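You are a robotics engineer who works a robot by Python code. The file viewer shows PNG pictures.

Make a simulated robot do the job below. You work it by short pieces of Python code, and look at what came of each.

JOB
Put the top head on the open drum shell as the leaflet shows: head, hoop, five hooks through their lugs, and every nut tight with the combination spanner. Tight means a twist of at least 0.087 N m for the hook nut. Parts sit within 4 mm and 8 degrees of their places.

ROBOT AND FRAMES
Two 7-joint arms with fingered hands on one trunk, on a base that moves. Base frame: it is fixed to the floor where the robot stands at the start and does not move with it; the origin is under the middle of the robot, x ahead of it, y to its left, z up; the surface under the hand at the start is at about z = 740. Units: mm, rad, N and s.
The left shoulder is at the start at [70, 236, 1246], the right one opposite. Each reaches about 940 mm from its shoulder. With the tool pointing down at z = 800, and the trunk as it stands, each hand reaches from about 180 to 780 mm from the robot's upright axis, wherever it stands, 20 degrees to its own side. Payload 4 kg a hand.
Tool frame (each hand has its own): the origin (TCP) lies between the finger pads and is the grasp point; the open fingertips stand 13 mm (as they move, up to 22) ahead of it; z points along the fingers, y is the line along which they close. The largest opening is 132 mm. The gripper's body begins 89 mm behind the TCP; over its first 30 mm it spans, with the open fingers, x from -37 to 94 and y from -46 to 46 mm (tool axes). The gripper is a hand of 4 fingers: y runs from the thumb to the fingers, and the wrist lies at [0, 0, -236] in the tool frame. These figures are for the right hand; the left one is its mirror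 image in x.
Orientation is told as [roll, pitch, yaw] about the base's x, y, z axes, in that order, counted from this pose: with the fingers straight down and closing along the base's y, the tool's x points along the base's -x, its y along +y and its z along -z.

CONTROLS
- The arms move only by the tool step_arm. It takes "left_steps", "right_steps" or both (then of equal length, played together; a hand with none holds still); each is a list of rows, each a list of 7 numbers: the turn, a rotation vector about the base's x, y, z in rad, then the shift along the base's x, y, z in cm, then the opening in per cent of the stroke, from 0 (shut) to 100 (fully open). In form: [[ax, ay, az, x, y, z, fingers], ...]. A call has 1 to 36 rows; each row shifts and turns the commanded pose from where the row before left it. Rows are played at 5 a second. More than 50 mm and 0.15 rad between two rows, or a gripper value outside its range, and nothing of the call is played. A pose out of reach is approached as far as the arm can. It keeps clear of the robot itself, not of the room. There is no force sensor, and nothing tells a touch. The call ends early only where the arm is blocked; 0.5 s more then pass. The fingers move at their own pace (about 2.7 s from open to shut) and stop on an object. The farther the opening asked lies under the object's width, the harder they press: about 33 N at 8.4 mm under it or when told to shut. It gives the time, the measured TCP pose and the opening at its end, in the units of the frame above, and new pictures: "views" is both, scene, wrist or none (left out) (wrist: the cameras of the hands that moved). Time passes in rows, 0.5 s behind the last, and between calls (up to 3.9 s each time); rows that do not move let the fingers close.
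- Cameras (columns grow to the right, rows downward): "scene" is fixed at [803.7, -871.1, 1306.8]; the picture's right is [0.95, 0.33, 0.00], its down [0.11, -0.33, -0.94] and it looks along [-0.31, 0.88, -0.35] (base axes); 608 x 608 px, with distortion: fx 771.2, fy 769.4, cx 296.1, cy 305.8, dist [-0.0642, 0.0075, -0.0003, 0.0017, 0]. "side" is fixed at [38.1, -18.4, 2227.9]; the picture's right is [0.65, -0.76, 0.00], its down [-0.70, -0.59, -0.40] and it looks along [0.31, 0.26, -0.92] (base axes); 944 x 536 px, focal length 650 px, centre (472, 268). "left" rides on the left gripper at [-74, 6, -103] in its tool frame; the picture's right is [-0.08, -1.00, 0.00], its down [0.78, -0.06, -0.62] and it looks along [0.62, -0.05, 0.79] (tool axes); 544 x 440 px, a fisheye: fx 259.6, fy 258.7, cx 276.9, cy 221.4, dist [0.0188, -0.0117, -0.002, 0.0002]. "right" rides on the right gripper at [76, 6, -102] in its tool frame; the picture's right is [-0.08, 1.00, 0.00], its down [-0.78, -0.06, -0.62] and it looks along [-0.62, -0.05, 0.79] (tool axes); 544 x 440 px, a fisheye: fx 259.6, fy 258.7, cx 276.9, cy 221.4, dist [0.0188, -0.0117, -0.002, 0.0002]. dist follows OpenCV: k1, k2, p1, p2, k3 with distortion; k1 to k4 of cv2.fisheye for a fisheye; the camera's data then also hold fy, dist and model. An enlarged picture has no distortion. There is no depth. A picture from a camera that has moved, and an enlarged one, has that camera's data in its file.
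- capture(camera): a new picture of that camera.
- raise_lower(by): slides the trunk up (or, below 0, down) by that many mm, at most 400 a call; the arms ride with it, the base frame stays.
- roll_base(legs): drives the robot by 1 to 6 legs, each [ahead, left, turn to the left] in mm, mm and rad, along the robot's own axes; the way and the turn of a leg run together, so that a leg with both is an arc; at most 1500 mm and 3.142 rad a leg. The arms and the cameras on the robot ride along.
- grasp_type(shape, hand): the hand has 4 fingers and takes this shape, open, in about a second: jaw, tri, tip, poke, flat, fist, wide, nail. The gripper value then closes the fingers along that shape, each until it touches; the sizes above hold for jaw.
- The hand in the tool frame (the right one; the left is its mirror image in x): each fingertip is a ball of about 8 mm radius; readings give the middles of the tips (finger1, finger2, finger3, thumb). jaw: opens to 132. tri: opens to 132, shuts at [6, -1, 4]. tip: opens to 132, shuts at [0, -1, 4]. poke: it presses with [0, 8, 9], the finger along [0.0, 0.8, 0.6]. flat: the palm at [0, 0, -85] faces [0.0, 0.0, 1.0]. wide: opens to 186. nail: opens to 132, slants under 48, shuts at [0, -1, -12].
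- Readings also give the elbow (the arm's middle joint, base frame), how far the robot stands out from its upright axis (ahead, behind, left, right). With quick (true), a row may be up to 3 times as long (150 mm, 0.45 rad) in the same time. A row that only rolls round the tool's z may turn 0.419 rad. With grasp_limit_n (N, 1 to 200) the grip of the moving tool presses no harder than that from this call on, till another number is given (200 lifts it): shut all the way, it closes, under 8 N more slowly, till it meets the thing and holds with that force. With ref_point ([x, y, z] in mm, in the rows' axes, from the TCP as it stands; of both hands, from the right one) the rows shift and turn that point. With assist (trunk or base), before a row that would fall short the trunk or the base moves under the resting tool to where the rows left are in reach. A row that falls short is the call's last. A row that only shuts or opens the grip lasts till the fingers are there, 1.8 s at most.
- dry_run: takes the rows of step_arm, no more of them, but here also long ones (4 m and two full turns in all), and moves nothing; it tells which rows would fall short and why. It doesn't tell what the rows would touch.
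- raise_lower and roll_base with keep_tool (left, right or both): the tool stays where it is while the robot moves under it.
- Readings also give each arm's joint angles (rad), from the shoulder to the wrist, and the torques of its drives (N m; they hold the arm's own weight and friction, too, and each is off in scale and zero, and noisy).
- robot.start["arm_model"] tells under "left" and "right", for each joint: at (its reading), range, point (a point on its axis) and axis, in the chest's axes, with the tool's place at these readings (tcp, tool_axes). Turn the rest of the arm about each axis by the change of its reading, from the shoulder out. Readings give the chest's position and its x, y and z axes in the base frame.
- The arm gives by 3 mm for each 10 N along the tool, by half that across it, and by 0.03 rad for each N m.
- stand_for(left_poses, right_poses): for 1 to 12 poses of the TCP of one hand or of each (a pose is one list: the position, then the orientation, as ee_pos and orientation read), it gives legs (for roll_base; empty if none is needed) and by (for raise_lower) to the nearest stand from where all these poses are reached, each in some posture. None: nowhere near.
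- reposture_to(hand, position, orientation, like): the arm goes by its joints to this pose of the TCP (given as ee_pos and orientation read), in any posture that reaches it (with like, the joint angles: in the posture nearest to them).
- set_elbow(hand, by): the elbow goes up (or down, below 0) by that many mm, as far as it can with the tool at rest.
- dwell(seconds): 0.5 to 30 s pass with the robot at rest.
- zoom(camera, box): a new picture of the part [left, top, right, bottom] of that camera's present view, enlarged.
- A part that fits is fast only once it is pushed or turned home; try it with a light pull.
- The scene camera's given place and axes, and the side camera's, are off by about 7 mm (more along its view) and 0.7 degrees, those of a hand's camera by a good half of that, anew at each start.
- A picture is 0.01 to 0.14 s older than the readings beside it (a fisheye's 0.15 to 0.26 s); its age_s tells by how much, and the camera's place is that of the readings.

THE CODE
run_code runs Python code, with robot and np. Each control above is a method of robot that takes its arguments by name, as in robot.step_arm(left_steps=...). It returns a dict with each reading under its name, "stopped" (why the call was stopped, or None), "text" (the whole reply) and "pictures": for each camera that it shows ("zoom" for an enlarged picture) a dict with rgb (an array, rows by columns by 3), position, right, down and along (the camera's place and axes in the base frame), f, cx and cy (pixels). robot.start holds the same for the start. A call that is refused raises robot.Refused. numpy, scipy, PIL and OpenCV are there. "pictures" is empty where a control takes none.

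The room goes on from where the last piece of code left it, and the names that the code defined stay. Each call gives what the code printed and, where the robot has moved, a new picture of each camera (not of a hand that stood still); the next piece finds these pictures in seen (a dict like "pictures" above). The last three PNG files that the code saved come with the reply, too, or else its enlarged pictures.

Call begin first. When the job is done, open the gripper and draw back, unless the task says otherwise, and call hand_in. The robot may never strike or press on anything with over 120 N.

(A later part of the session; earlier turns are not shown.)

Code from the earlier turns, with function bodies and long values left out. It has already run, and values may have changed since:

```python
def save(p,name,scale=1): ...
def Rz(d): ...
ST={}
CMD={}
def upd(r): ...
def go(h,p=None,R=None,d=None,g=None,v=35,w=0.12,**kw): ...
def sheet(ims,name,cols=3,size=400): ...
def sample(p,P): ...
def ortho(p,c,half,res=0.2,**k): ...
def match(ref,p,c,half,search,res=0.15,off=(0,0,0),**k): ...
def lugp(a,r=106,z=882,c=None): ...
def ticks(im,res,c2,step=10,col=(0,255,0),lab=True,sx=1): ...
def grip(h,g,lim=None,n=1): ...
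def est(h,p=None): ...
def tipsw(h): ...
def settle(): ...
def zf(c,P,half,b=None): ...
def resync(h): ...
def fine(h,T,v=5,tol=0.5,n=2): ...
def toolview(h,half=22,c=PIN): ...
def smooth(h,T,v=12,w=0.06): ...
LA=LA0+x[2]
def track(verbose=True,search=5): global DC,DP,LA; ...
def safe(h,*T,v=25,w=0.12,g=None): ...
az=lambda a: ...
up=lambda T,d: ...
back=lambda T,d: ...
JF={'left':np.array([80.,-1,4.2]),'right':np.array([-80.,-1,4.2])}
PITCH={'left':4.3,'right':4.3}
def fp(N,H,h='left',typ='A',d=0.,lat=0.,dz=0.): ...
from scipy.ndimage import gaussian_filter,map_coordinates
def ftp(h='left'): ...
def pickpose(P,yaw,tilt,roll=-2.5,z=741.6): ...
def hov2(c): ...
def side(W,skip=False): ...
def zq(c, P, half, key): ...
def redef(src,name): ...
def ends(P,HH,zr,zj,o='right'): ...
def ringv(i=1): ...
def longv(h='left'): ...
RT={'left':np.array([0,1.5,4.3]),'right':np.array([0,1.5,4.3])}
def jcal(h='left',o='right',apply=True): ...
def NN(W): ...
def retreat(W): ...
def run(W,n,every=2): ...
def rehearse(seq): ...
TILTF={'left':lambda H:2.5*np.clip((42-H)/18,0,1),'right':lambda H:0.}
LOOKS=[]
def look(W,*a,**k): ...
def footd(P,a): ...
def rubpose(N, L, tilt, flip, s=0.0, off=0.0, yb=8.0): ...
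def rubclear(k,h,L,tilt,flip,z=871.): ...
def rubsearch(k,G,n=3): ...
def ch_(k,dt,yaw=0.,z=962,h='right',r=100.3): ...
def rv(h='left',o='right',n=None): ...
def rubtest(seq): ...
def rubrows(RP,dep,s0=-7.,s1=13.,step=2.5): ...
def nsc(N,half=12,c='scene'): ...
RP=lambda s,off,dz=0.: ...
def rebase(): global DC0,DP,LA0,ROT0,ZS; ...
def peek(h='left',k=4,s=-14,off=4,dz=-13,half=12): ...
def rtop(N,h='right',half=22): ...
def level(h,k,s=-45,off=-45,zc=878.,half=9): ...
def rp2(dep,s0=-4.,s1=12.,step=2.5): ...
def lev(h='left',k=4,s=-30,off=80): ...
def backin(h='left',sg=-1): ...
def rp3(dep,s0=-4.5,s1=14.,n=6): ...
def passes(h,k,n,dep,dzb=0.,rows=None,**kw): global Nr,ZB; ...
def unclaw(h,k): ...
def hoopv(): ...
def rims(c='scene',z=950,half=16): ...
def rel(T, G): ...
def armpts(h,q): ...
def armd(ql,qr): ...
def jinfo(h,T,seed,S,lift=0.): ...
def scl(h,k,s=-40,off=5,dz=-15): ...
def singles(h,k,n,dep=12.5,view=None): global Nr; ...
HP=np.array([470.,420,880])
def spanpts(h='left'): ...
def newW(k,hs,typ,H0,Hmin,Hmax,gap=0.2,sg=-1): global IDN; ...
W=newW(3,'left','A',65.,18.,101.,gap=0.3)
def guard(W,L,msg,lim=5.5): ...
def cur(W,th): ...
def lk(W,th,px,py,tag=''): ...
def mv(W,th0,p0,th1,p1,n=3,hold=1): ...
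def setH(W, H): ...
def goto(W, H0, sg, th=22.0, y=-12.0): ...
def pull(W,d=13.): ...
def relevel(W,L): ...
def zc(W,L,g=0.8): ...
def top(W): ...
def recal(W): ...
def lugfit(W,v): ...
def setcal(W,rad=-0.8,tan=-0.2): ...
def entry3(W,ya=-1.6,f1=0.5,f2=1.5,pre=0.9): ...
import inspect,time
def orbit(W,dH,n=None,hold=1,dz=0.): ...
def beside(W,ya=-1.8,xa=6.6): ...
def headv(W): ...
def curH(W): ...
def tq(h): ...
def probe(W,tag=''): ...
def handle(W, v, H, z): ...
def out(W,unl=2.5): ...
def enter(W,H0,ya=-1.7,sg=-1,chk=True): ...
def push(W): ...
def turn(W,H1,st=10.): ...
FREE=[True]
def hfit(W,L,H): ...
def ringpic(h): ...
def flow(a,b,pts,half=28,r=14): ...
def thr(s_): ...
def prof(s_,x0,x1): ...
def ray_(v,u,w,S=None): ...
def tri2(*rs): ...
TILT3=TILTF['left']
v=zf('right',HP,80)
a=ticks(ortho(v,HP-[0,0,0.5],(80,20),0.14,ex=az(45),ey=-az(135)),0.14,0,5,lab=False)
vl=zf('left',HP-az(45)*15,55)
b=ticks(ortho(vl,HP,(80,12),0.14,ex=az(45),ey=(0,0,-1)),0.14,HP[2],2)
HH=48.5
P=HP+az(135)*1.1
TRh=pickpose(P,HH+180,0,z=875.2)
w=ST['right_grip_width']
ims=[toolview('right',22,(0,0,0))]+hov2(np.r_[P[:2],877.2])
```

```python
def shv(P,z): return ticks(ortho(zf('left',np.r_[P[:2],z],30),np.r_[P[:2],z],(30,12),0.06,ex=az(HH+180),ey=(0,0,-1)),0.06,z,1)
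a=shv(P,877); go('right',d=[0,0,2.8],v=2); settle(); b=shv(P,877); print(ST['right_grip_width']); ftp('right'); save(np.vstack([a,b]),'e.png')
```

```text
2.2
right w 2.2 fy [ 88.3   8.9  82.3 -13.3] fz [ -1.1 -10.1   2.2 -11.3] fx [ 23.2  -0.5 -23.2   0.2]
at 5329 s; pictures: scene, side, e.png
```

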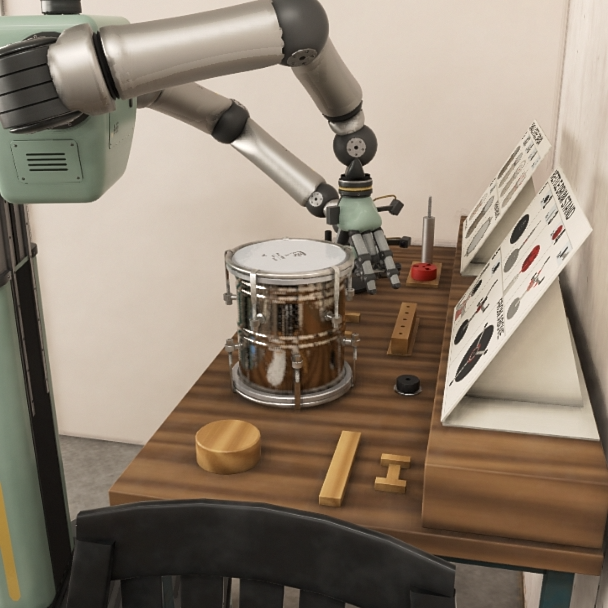

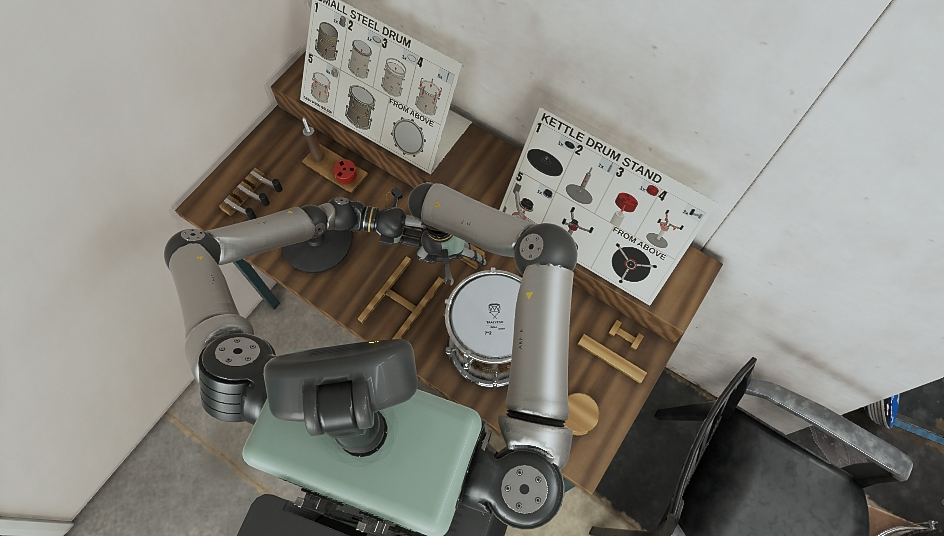

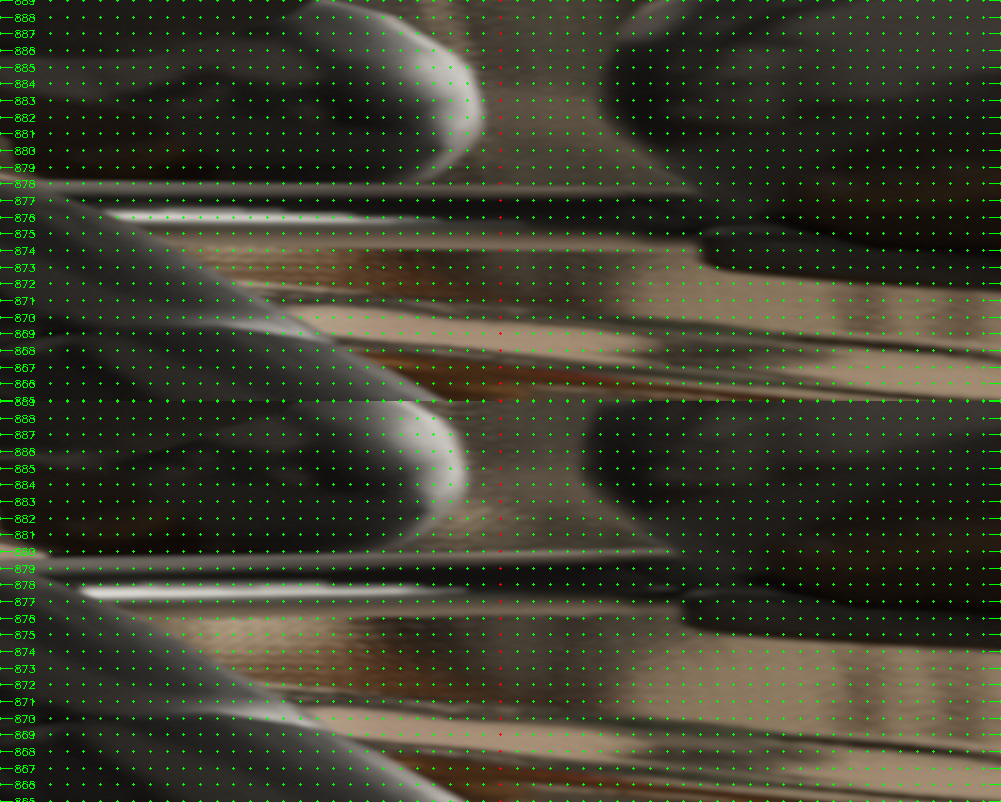

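```python
go('right',d=[0,0,-0.8],v=2); grip('left',7,8,n=2); settle(); grip('left',16,8,n=2); settle(); print(ST['right_grip_width']); ftp()
resync('left'); smooth('left',back(CMD['left'],30),v=8); print(ST['right_grip_width'])
sheet([toolview('right',60,(30,0,0))]+hov2(np.r_[P[:2],877.2]+az(HH)*40),'a.png',3,560)
```

```text
1.7
left w 20.6 fy [ 18.2  18.5  18.8 -19.6] fz [5.6 4.5 5.9 3.6] fx [-23.1  -0.4  23.   -0.1]
1.7
at 5336 s; pictures: scene, left, side, a.png
```

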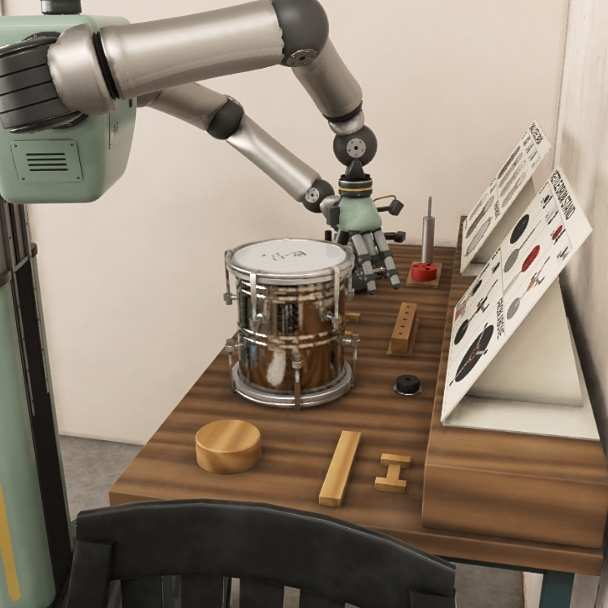

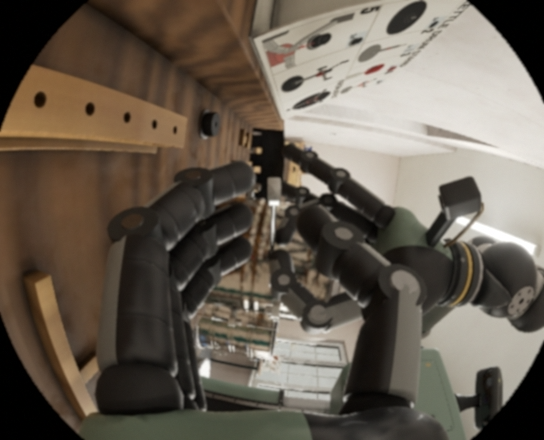

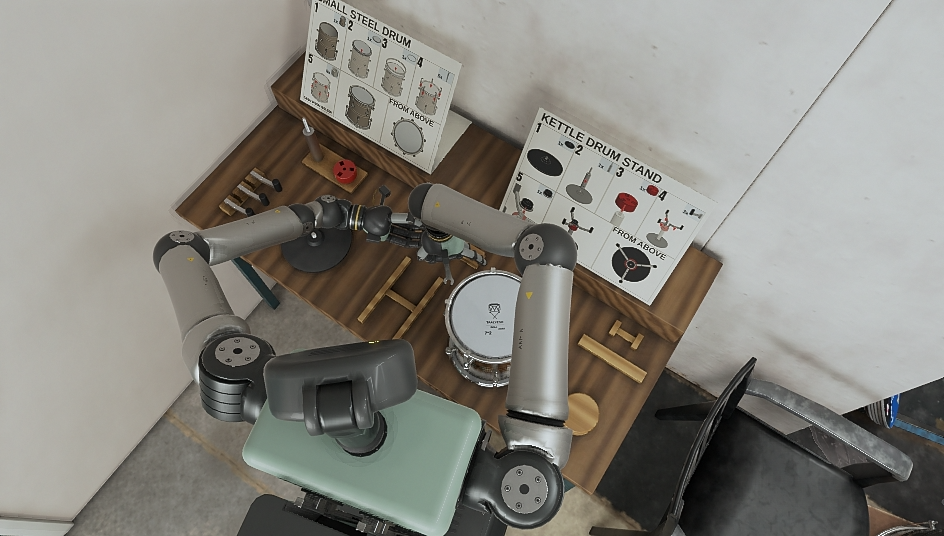

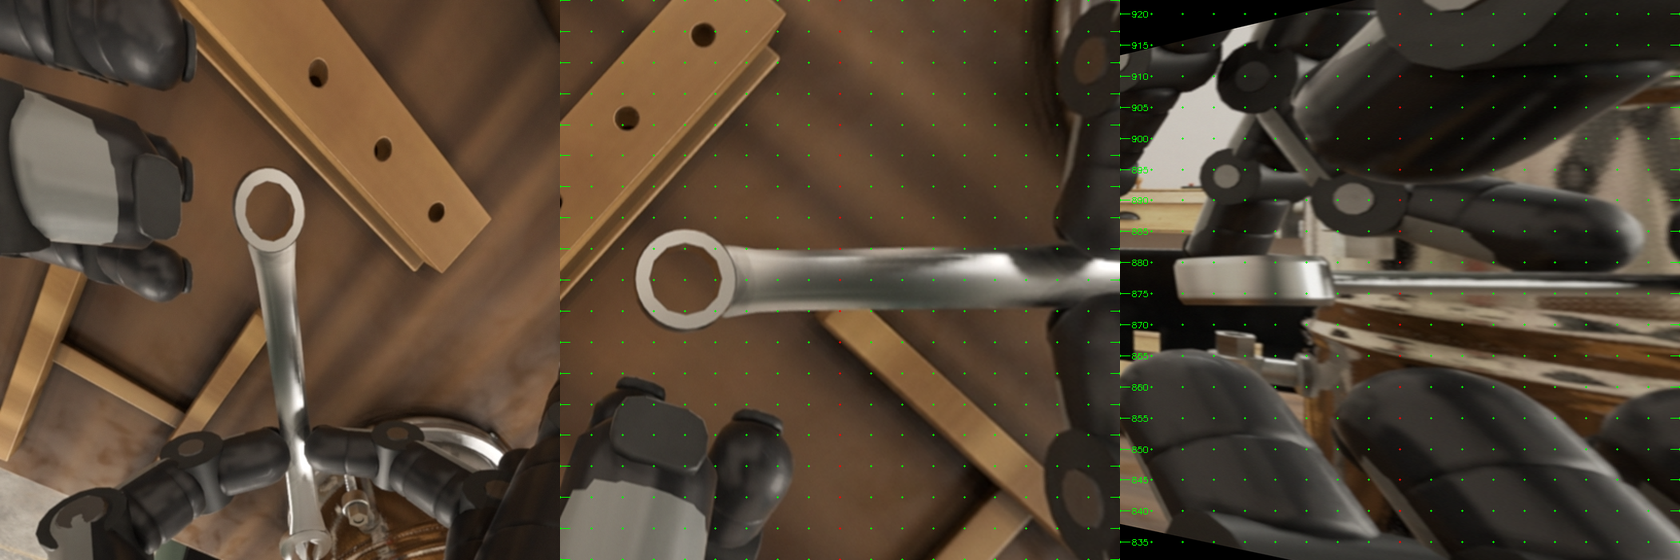

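```python
JF['left']=np.array([124.,-0.8,4.3]); RT['left']=np.array([0,0.9,4.3]); PITCH['left']=6.
RG,Jm,HH,ims=ends(P-az(HH)*2.5,HH,877.1,876.8)
TLh=fp(RG-az(HH)*124,HH); smooth('left',back(TLh,30),v=15); grip('left',14,8); smooth('left',TLh,v=8); print(fine('left',TLh,v=3,tol=0.4,n=2))
grip('left',7,8,n=2); settle(); sheet(ringv(),'a.png',2,600); ftp()
```

```text
ring [512.464 469.274 877.1  ] 4.65 jaw [430.947 377.099 876.8  ] {'lat': 0.16, 'dep': 0.48, 'ang': 1.0, 's': 1.15} len 123.1 H 48.5
[-0.502  0.357 -0.98 ]
tip-RG -0.1 0.8 -13.0
tip-RG 0.1 0.1 14.1
left w 9.2 fy [ 13.1  12.9  12.6 -14.1] fz [4.8 5.4 4.4 3.2] fx [-23.4   0.2  22.9  -0.4]
at 5345 s; pictures: scene, left, side, a.png
```

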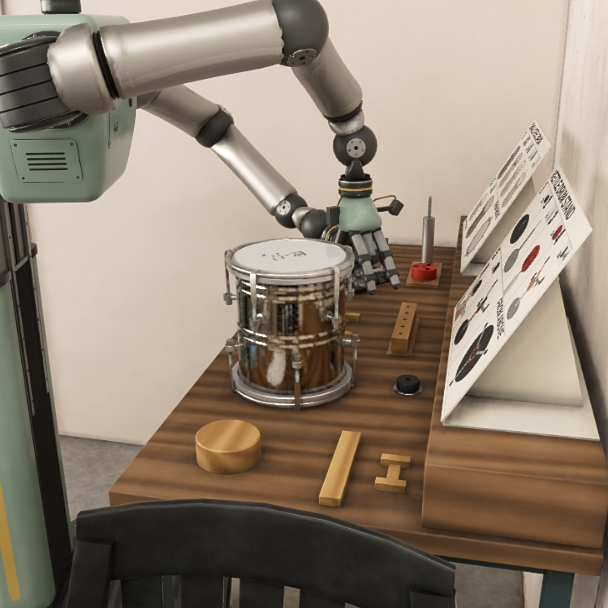

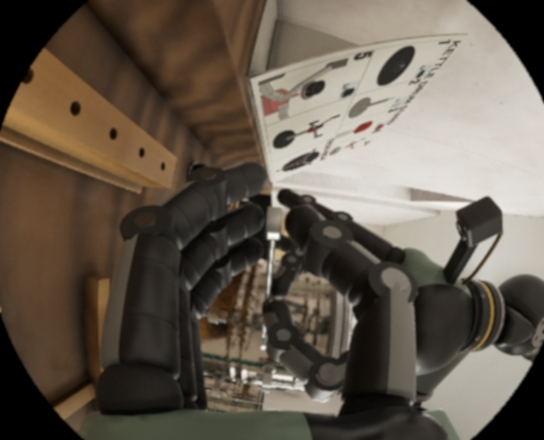

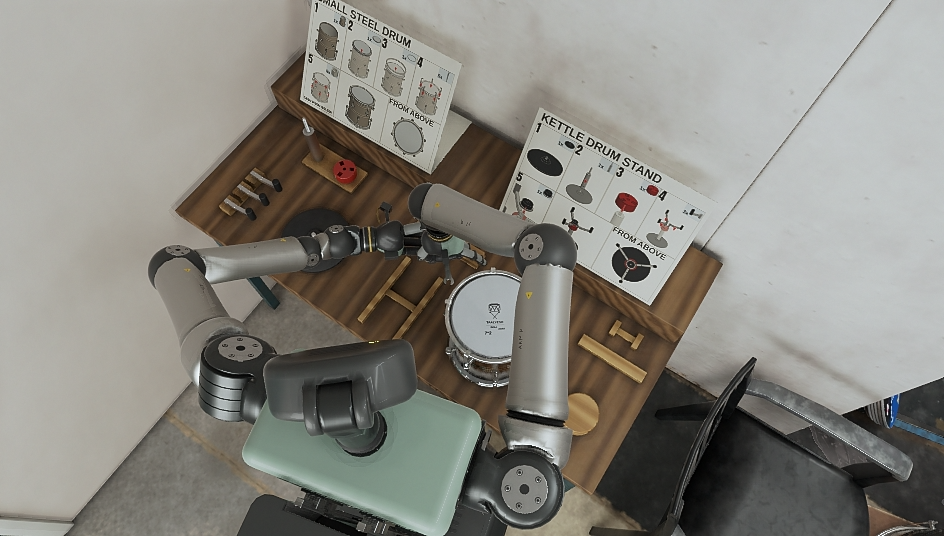

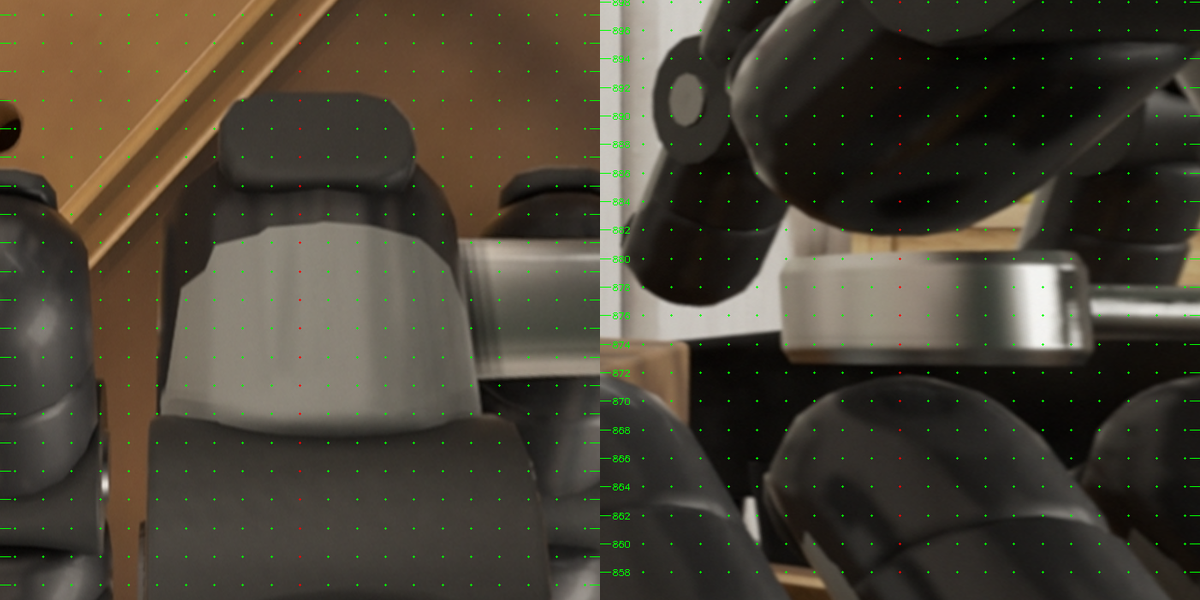

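```python
go('left',d=-az(HH)*1.5+az(HH+90)*0.7,v=1); settle(); a0=ringv()
grip('left',0,8,n=2); settle(); settle(); ftp(); a=ringv()
l0=longv(); grip('right',6.5,5,n=2); settle(); print(ST['right_grip_width']); l1=longv(); upd(robot.dwell(seconds=1.5)); l2=longv(); ftp()
save(np.vstack([l0,l1,l2]),'b.png'); sheet(a0+a,'a.png',4,400)
```

```text
tip-RG -1.4 0.6 -12.4
tip-RG -1.2 -0.1 14.6
left w 0.0 fy [ 2.7  8.9  9.4 -8. ] fz [3.3 5.7 6.6 3.1] fx [-22.6   0.3  22.2  -0.5]
tip-RG -1.1 -0.0 -8.7
tip-RG -0.5 0.7 8.4
7.5
left w 0.0 fy [ 2.7  8.9  7.3 -8. ] fz [3.3 5.7 6.2 3.1] fx [-22.6   0.3  23.6  -0.5]
at 5352 s; pictures: scene, right, left, side, b.png, a.png
```

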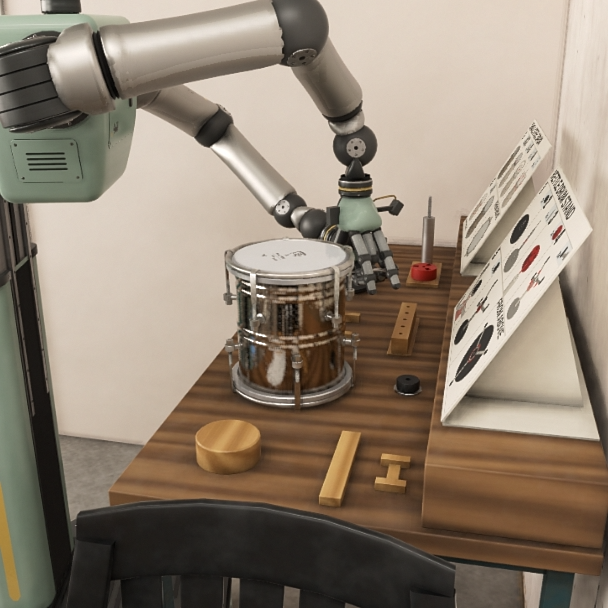

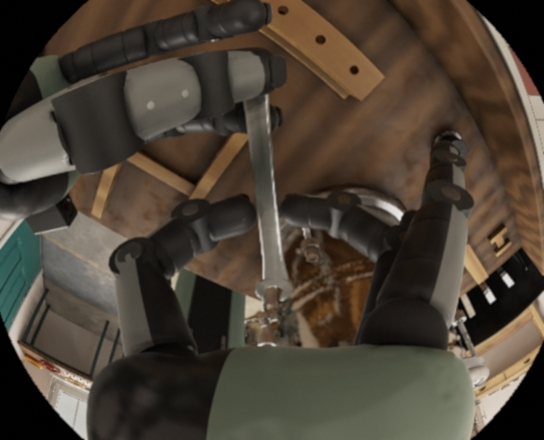

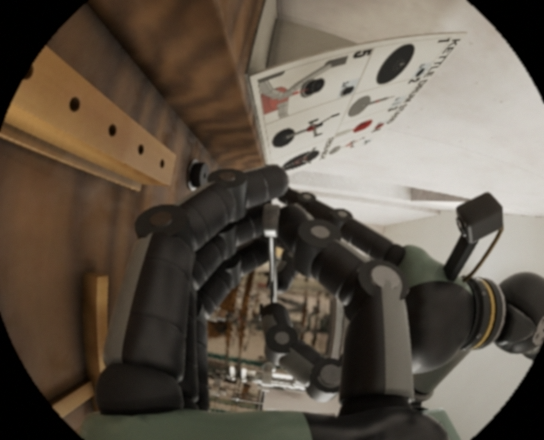

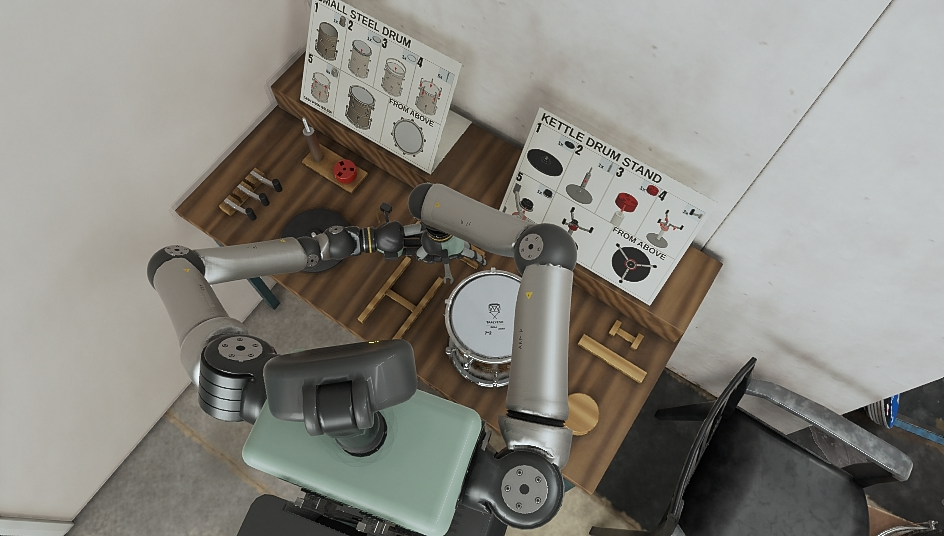

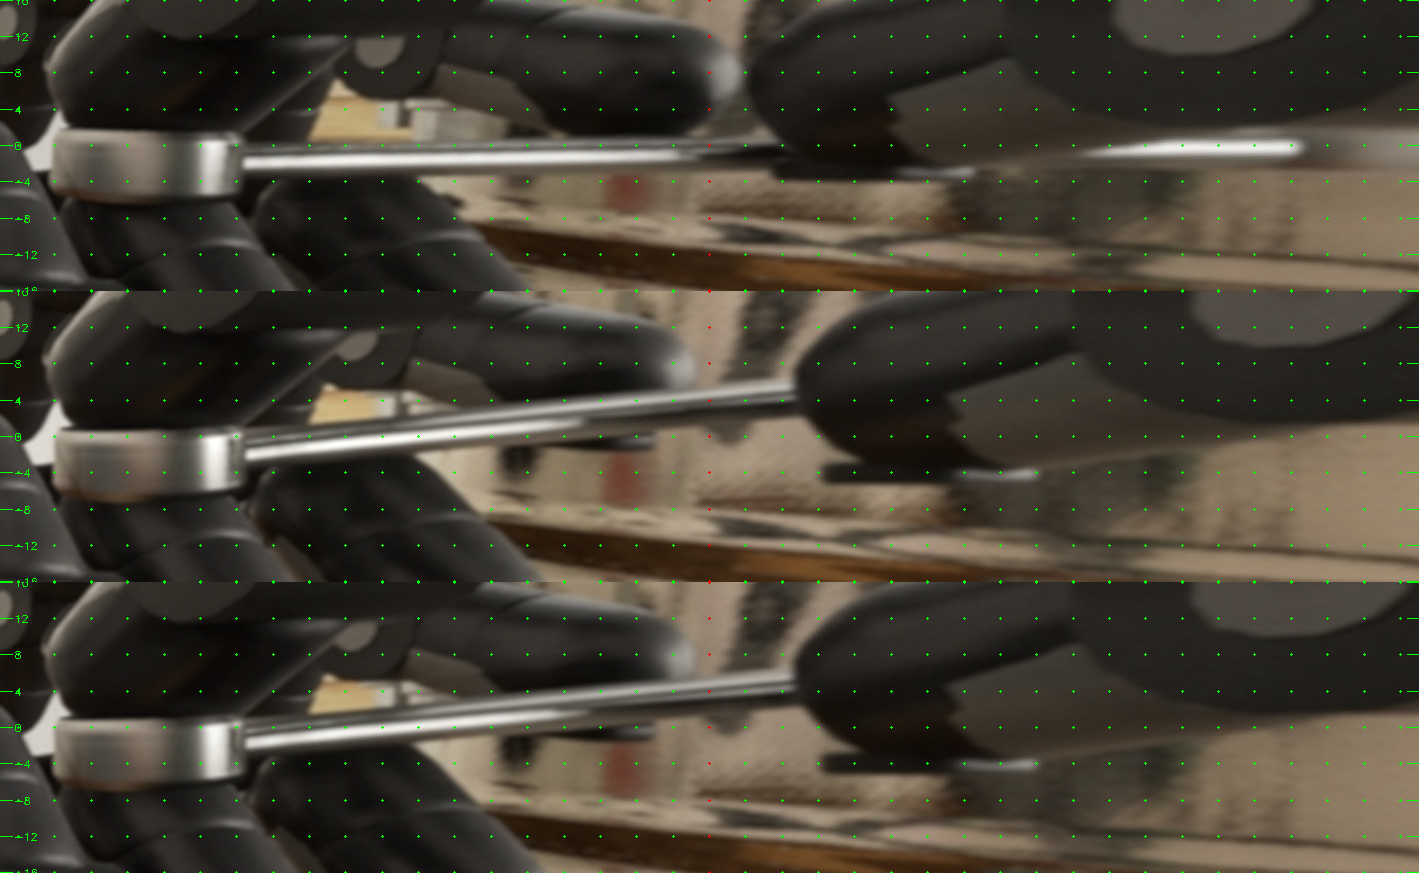

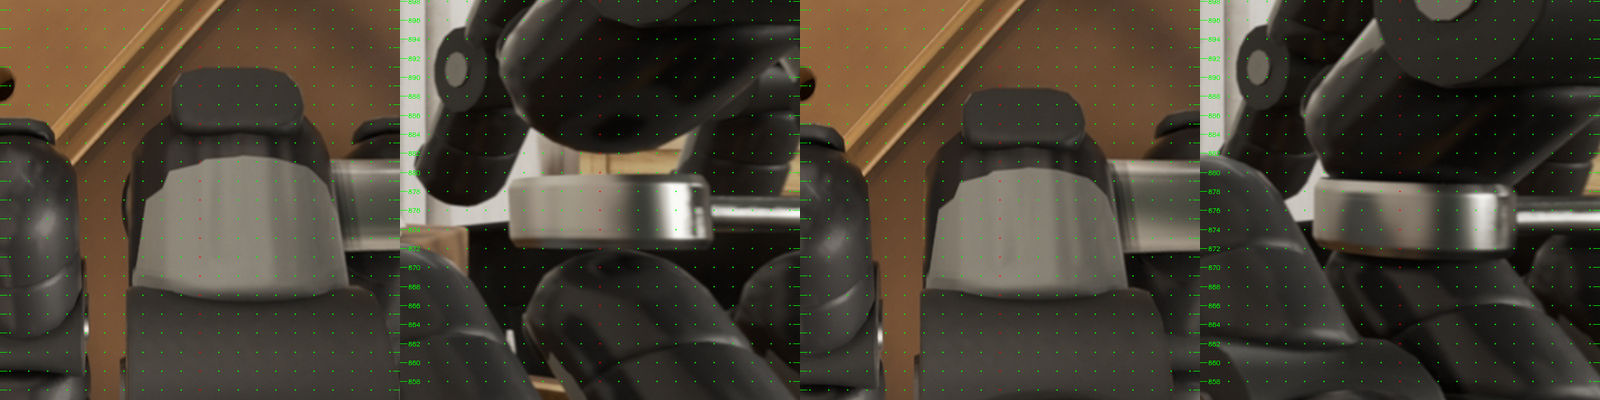

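```python
grip('right',14,5,n=2); settle(); resync('right'); smooth('right',up(CMD['right'],38),v=8); l1=longv(); ftp()
JF['left']=np.array([123.3,-11.,4.3]); RT['left']=np.array([0,1.2,4.3]); FREE[0]=2
t,R=est('left'); Jm=t+R@JF['left']; smooth('left',fp(Jm+[0,0,-10],HH),v=5); settle()
ims=jcal(); print(JF); W['hs']='left'; sheet(ims[:2]+[headv(W)],'a.png',3,560); save(l1,'b.png')
```

```text
left w 0.0 fy [ 2.7  8.9  7.3 -8. ] fz [3.3 5.7 6.2 3.1] fx [-22.6   0.3  23.6  -0.5]
J [123.432 -11.039   2.058] {'s': 11.99, 'mg': 6.64, 'sc': [3.0, 4.7, 4.0], 'y55': -6.33, 'sl': 0.0, 'sl2': 0.0, 'th': 3.7, 'yj': -10.65, 'P': [429.04, 375.39, 876.88]} {'lat': -2.08, 'dep': -0.72, 'ang': -3.0, 's': 2.34} cam above jaws 13.6
{'left': array([123.3  , -11.039,   2.058]), 'right': array([-80. ,  -1. ,   4.2])}
elev 2.9
at 5357 s; pictures: scene, right, left, side, a.png, b.png
```

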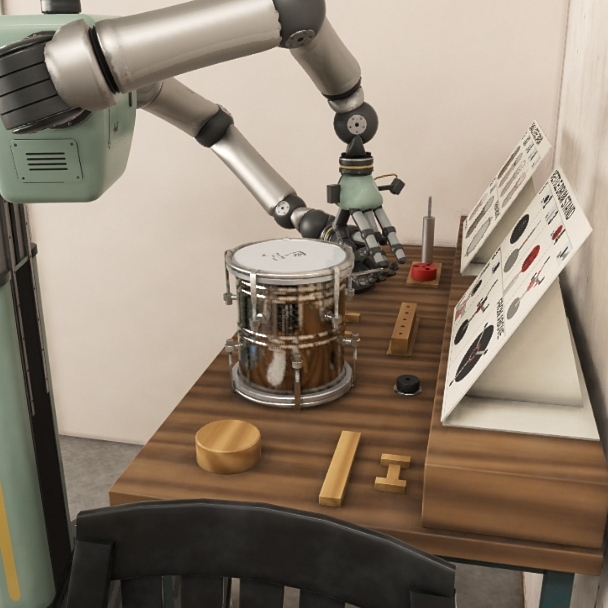

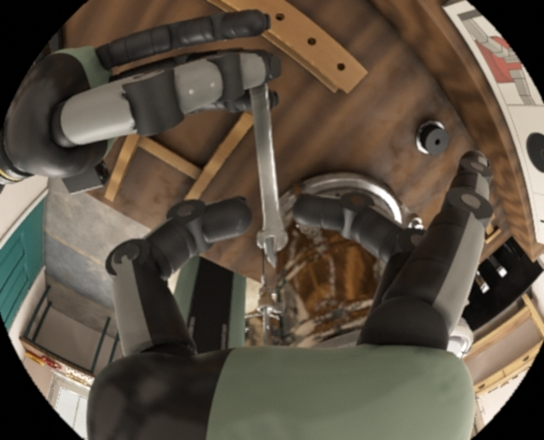

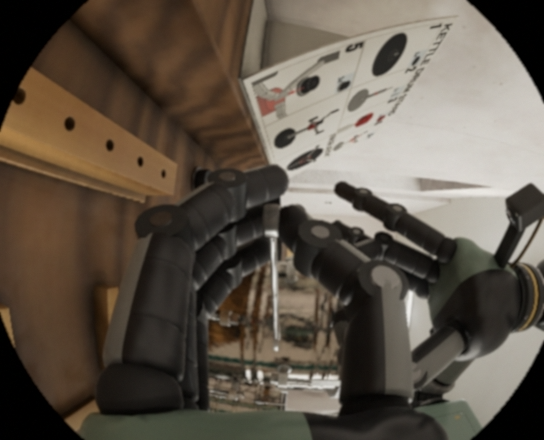

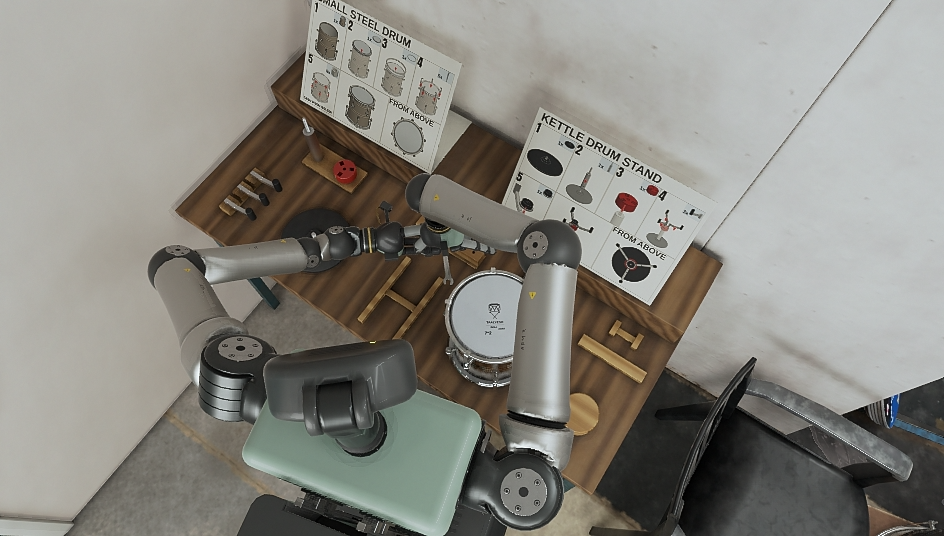

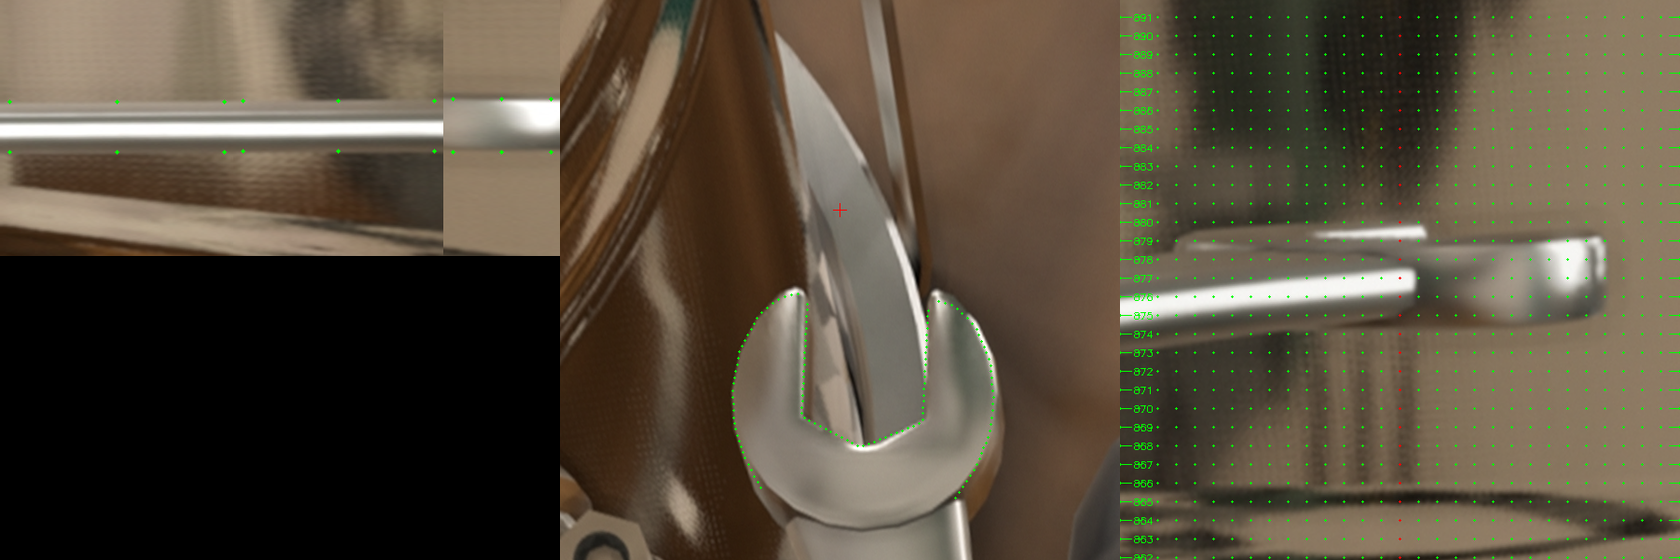

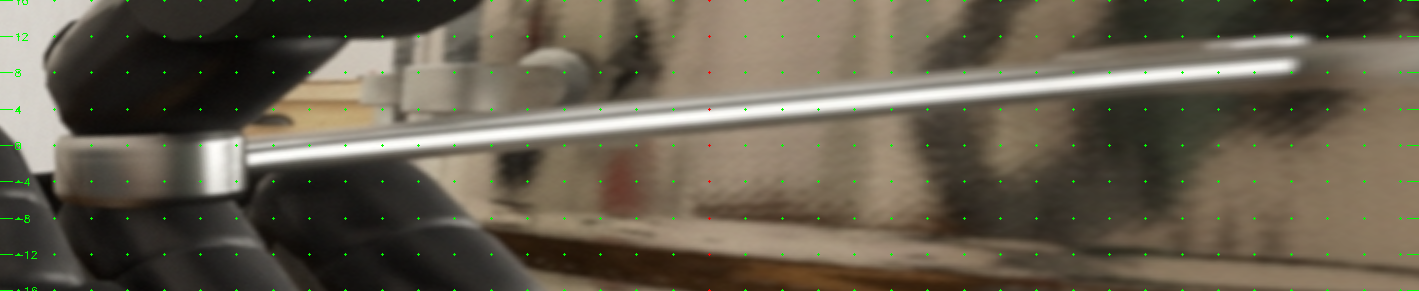

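```python
track(); safe('right',up(CMD['right'],90),ch_(3,1,-3,z=1005),ch_(3,1,-3,z=974),v=30); resync('right')
TILTF['left']=TILT3; W=newW(3,'left','A',69.,18,101,gap=0.,sg=-1); W['zb']=0.; W['H1']=128.; W['low']=0.3
resync('left')
for T in [fp(np.array([480,372,876.]),52),fp(np.array([512,335,876.]),50)]: smooth('left',T,v=14)
goto(W,69.,-1); im=setcal(W); FREE[0]=2; s=side(W,False); print(s['nf']['caz'],s['nf']['s'],s['nf']['mg'],s['k']['yj']-0.6,s['k']['s'],s['zj'])
def wide(W): return zq(W['hc'],lugp(LA[W['k']],95,850),105,('wide',W['id']))[0]
v=wide(W); sheet([im,s['nf']['im'],v['rgb']],'a.png',3,560)
```

```text
drum [411.966 230.258  -1.101] change [-0.023 -0.01  -0.004] res 0.02 [0.9, 0.85, -0.21]
lug [-0.56  1.36  0.  ] 2.56 cal [-1.02  0.67  0.  ]
8.515594646253533 1.58356029651379 1.156274634283151 -10.38909385248607 13.822326440234663 875.5358374596651
at 5367 s; pictures: scene, right, left, side, a.png
```

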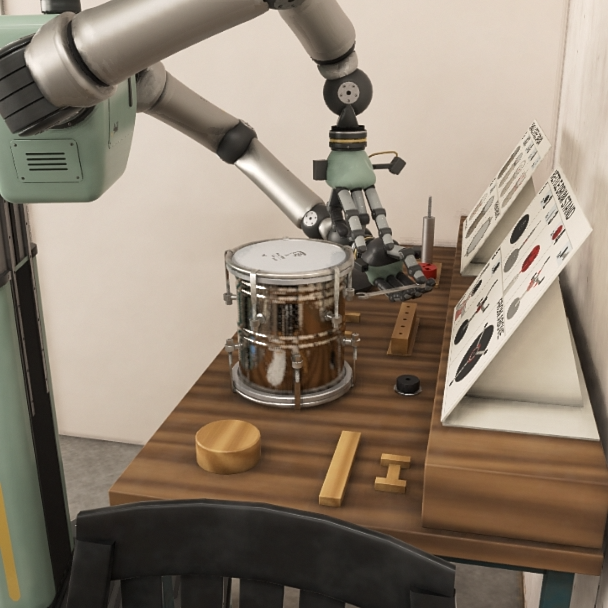

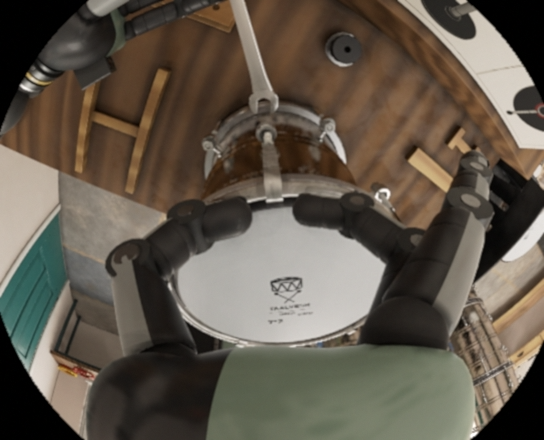

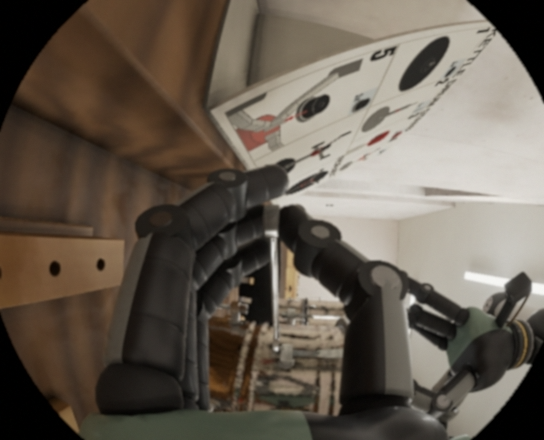

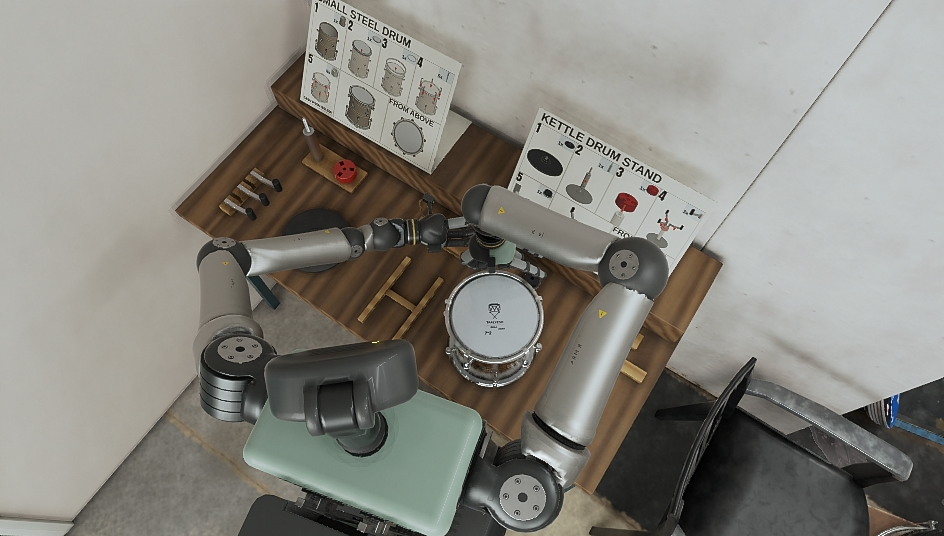

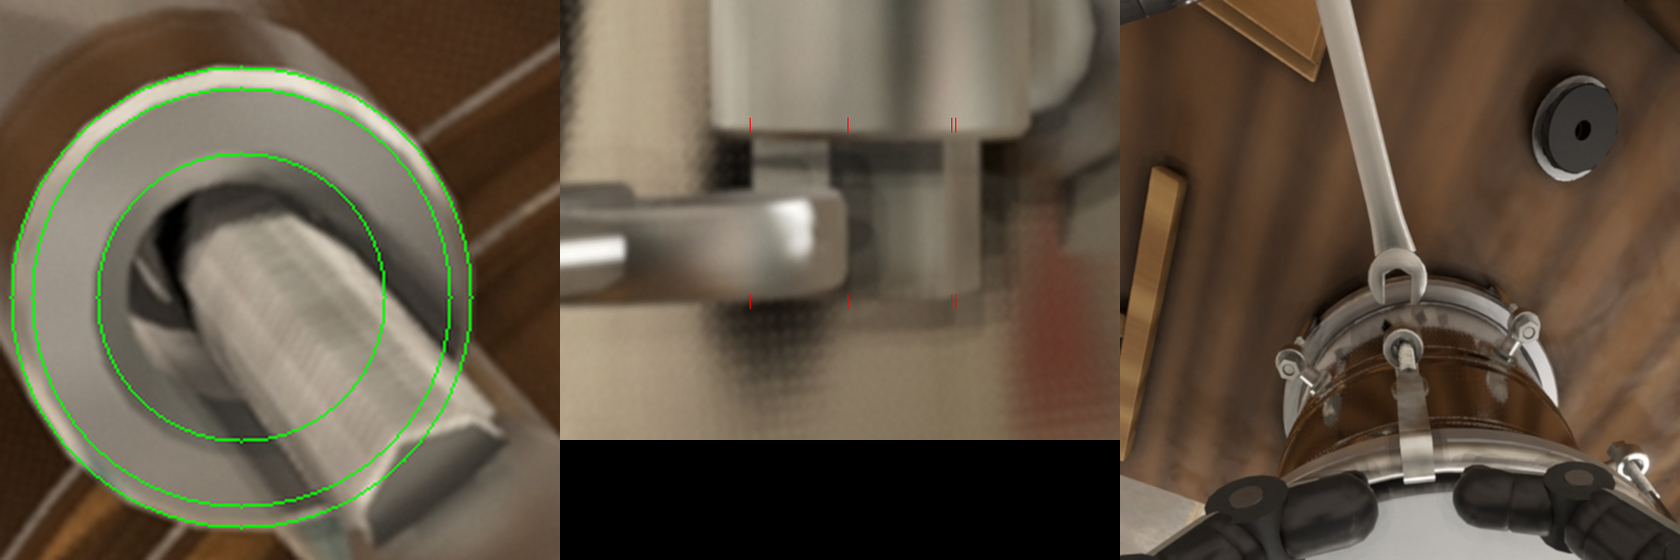

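```python
def shy(W,v,H,z,r0,r1):
    ex=az(H); ey=Rz(90)@ex; N=W['N0']+W['cal']; rs=np.arange(r0,r1,0.5); ys=np.arange(-18,18,0.1)
    I=sample(v,np.r_[N[:2],z]+rs[None,:,None]*ex+ys[:,None,None]*ey).astype(float); p=I.mean(1); g=np.linalg.norm(gaussian_filter(p,(2.5,0),order=(1,0)),axis=-1)
    b=p[:,2]/(p.sum(1)+30); cs=np.arange(-11,11,0.05); ip=lambda a,y: np.interp(y,ys,a)
    s=np.max([np.sqrt(ip(g,cs-w)*ip(g,cs+w)) for w in (4.4,4.7,5.0,5.3)],0)+40*(np.mean([ip(b,cs+d) for d in (-3,-1.5,0,1.5,3)],0)-0.5*(ip(b,cs-7)+ip(b,cs+7)))
    return cs[s.argmax()]
def drumd(W,ref,v):
    k=W['k']; er=az(LA[k]); et=Rz(90)@er; o=[]; S=[]
    for c,half in ((lugp(LA[k],113,889.8),(7.5,3.0)),(lugp(LA[k]-36,106.7,838),8.),(lugp(LA[k]+36,106.7,838),8.)):
        q,s=match(ref,v,c,half,5,res=0.15,ex=et,ey=er); o.append([(q-c)@et,(q-c)@er] if s>0.75 else [0,0]); S.append(s)
    return np.array(o),np.array(S)
def turn2(W,H1,st=3.,lim=0.45,verbose=True):
    ref=wide(W); z=W['L']['s']['zj']+1; H=curH(W); y0=None; W['log']=[]
    while H<H1-0.5:
        orbit(W,min(st,H1-H),n=2,hold=0); H=curH(W); v=wide(W); d,S=drumd(W,ref,v); y=shy(W,v,H,z,58,74)-shy(W,v,H,z,24,32); W['log'].append((H,y,d)); W['wv']=v
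        mvd=np.linalg.norm(d,axis=1).max(); lag=-np.degrees(y/38)
        if verbose: print('H %.1f lag %.1f'%(H,lag),'drum',d.round(1).tolist(),S.round(1) if S.min()<0.75 else '')
        if mvd>lim: return 'moved'
        l0=np.median([-np.degrees(q[1]/38) for q in W['log'][:-1][-4:]]) if len(W['log'])>2 else lag
        if lag-l0>1.6: return 'lag'
    return 'end'
src=inspect.getsource(enter).replace("s=side(W,False); k=s['k']","s=side(W,True); k=s['k']"); redef(src,'enter')
LOOKS.clear(); t_=time.time(); W['ang0']=-1.5; r=enter(W,68.5,chk=False); print(r,time.time()-t_)
if r=='ok': print(turn2(W,88.,2.5)); L=probe(W)
print(time.time()-t_); sheet(LOOKS[-1]+[W['wv']['rgb']] if r=='ok' else LOOKS[-1],'c.png',3,560)
```

```text
caz 53.9 (2.7,0.2) gap -0.35 ph 0.0 | dy -0.7 (13.0,7.6)
off cmd [  7. -12.] tip 7.0 -12.7 e -1.2 -0.6 u 0.0 0.1 z 875.7(13.1) a 0.0 s 3.3 ph 54(2.8,0.1)
beside cmd [ 6.4 -4.2] tip 5.0 -4.7 e -2.6 0.1 u 0.0 -0.1 z 875.3(4.5) a -3.5 s 1.8 ph 54(2.0,0.3)
beside cmd [ 7.5 -4.3] tip 6.2 -5.5 e -1.5 -0.6 u -0.0 0.0 z 877.5(10.2) a 0.0 s 2.5 ph 53(2.8,1.1)
beside cmd [ 7.7 -3.7] tip 7.3 -4.9 e -0.4 0.0 u -0.0 0.0 z 875.7(8.1) a 0.0 s 2.5 ph 54(3.7,0.6)
beside cmd [ 7. -1.] tip 5.8 -2.7 e -1.9 -0.9 u -0.0 0.0 z 876.1(8.7) a 0.0 s 2.4 ph 28(3.0,0.3)
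beside cmd [ 7.5 -0.2] tip 6.1 -1.2 e -1.6 0.5 u -0.0 -0.0 z 875.1(9.2) a 0.0 s 2.2 ph 32(3.6,0.4)
touch cmd [ 5.8 -0.4] tip 5.7 -1.2 e -0.9 0.5 u -0.0 -0.1 z 874.2(11.0) a 0.0 s 2.2 ph 29(1.9,0.4)
half cmd [ 5.6 -0.7] tip 5.9 -1.2 e -0.2 -0.5 u 0.4 -1.0 z 873.3(12.4) a 1.5 s 2.2 ph 53(4.3,3.1)
sq cmd [ 5.6 -0.7] tip 5.9 -1.3 e -0.5 -0.2 u 0.1 -0.7 z 874.0(13.1) a 0.0 s 2.1 ph 52(4.2,0.7)
in cmd [6.2 1.1] tip 5.8 0.2 e -0.4 -0.9 u 0.3 -0.9 z 873.6(13.5) a 0.0 s 2.0 ph 52(4.6,3.0)
in cmd [6.3 2.9] tip 5.9 2.2 e -0.2 -0.3 u 0.4 -0.9 z 875.2(12.1) a 0.0 s 2.0 ph 53(4.4,1.5)
home H 68.5 lag -0.03 yaw -0.23 | a 4.0 tip 6.4 6.6 z 875.6(14.0) s 1.7 ld [-0.16  0.8 ] rel -1(3.5) fz 3.7 3.1 sep 15.3
ok 129.9999222755432
H 71.0 lag 0.6 drum [[0.2, -0.0], [0.2, 0.0], [0.2, -0.0]] 
H 73.5 lag 0.8 drum [[0.1, -0.1], [0.0, -0.1], [0.1, -0.1]] 
H 76.0 lag 1.1 drum [[0.1, 0.1], [0.1, 0.0], [0.1, 0.0]] 
H 78.5 lag -0.8 drum [[0.2, -0.0], [0.1, -0.1], [0.1, -0.0]] 
H 81.0 lag -1.1 drum [[0.1, 0.0], [0.0, 0.0], [0.0, 0.0]] 
H 83.5 lag -0.8 drum [[0.2, 0.0], [0.0, 0.0], [0.0, 0.0]] 
H 86.0 lag -0.6 drum [[0.3, 0.1], [0.0, 0.0], [0.0, -0.0]] 
H 88.0 lag -0.8 drum [[0.3, 0.1], [0.1, -0.0], [0.1, 0.0]] 
end
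 H 88.0 lag -0.25 yaw -0.28 | a 4.0 tip 6.1 6.9 z 875.3(6.3) s 1.5 ld [0.14 0.85] rel -2(0.0) fz 4.6 2.8 sep 16.5
201.16117668151855
at 5396 s; pictures: scene, left, side, c.png
```

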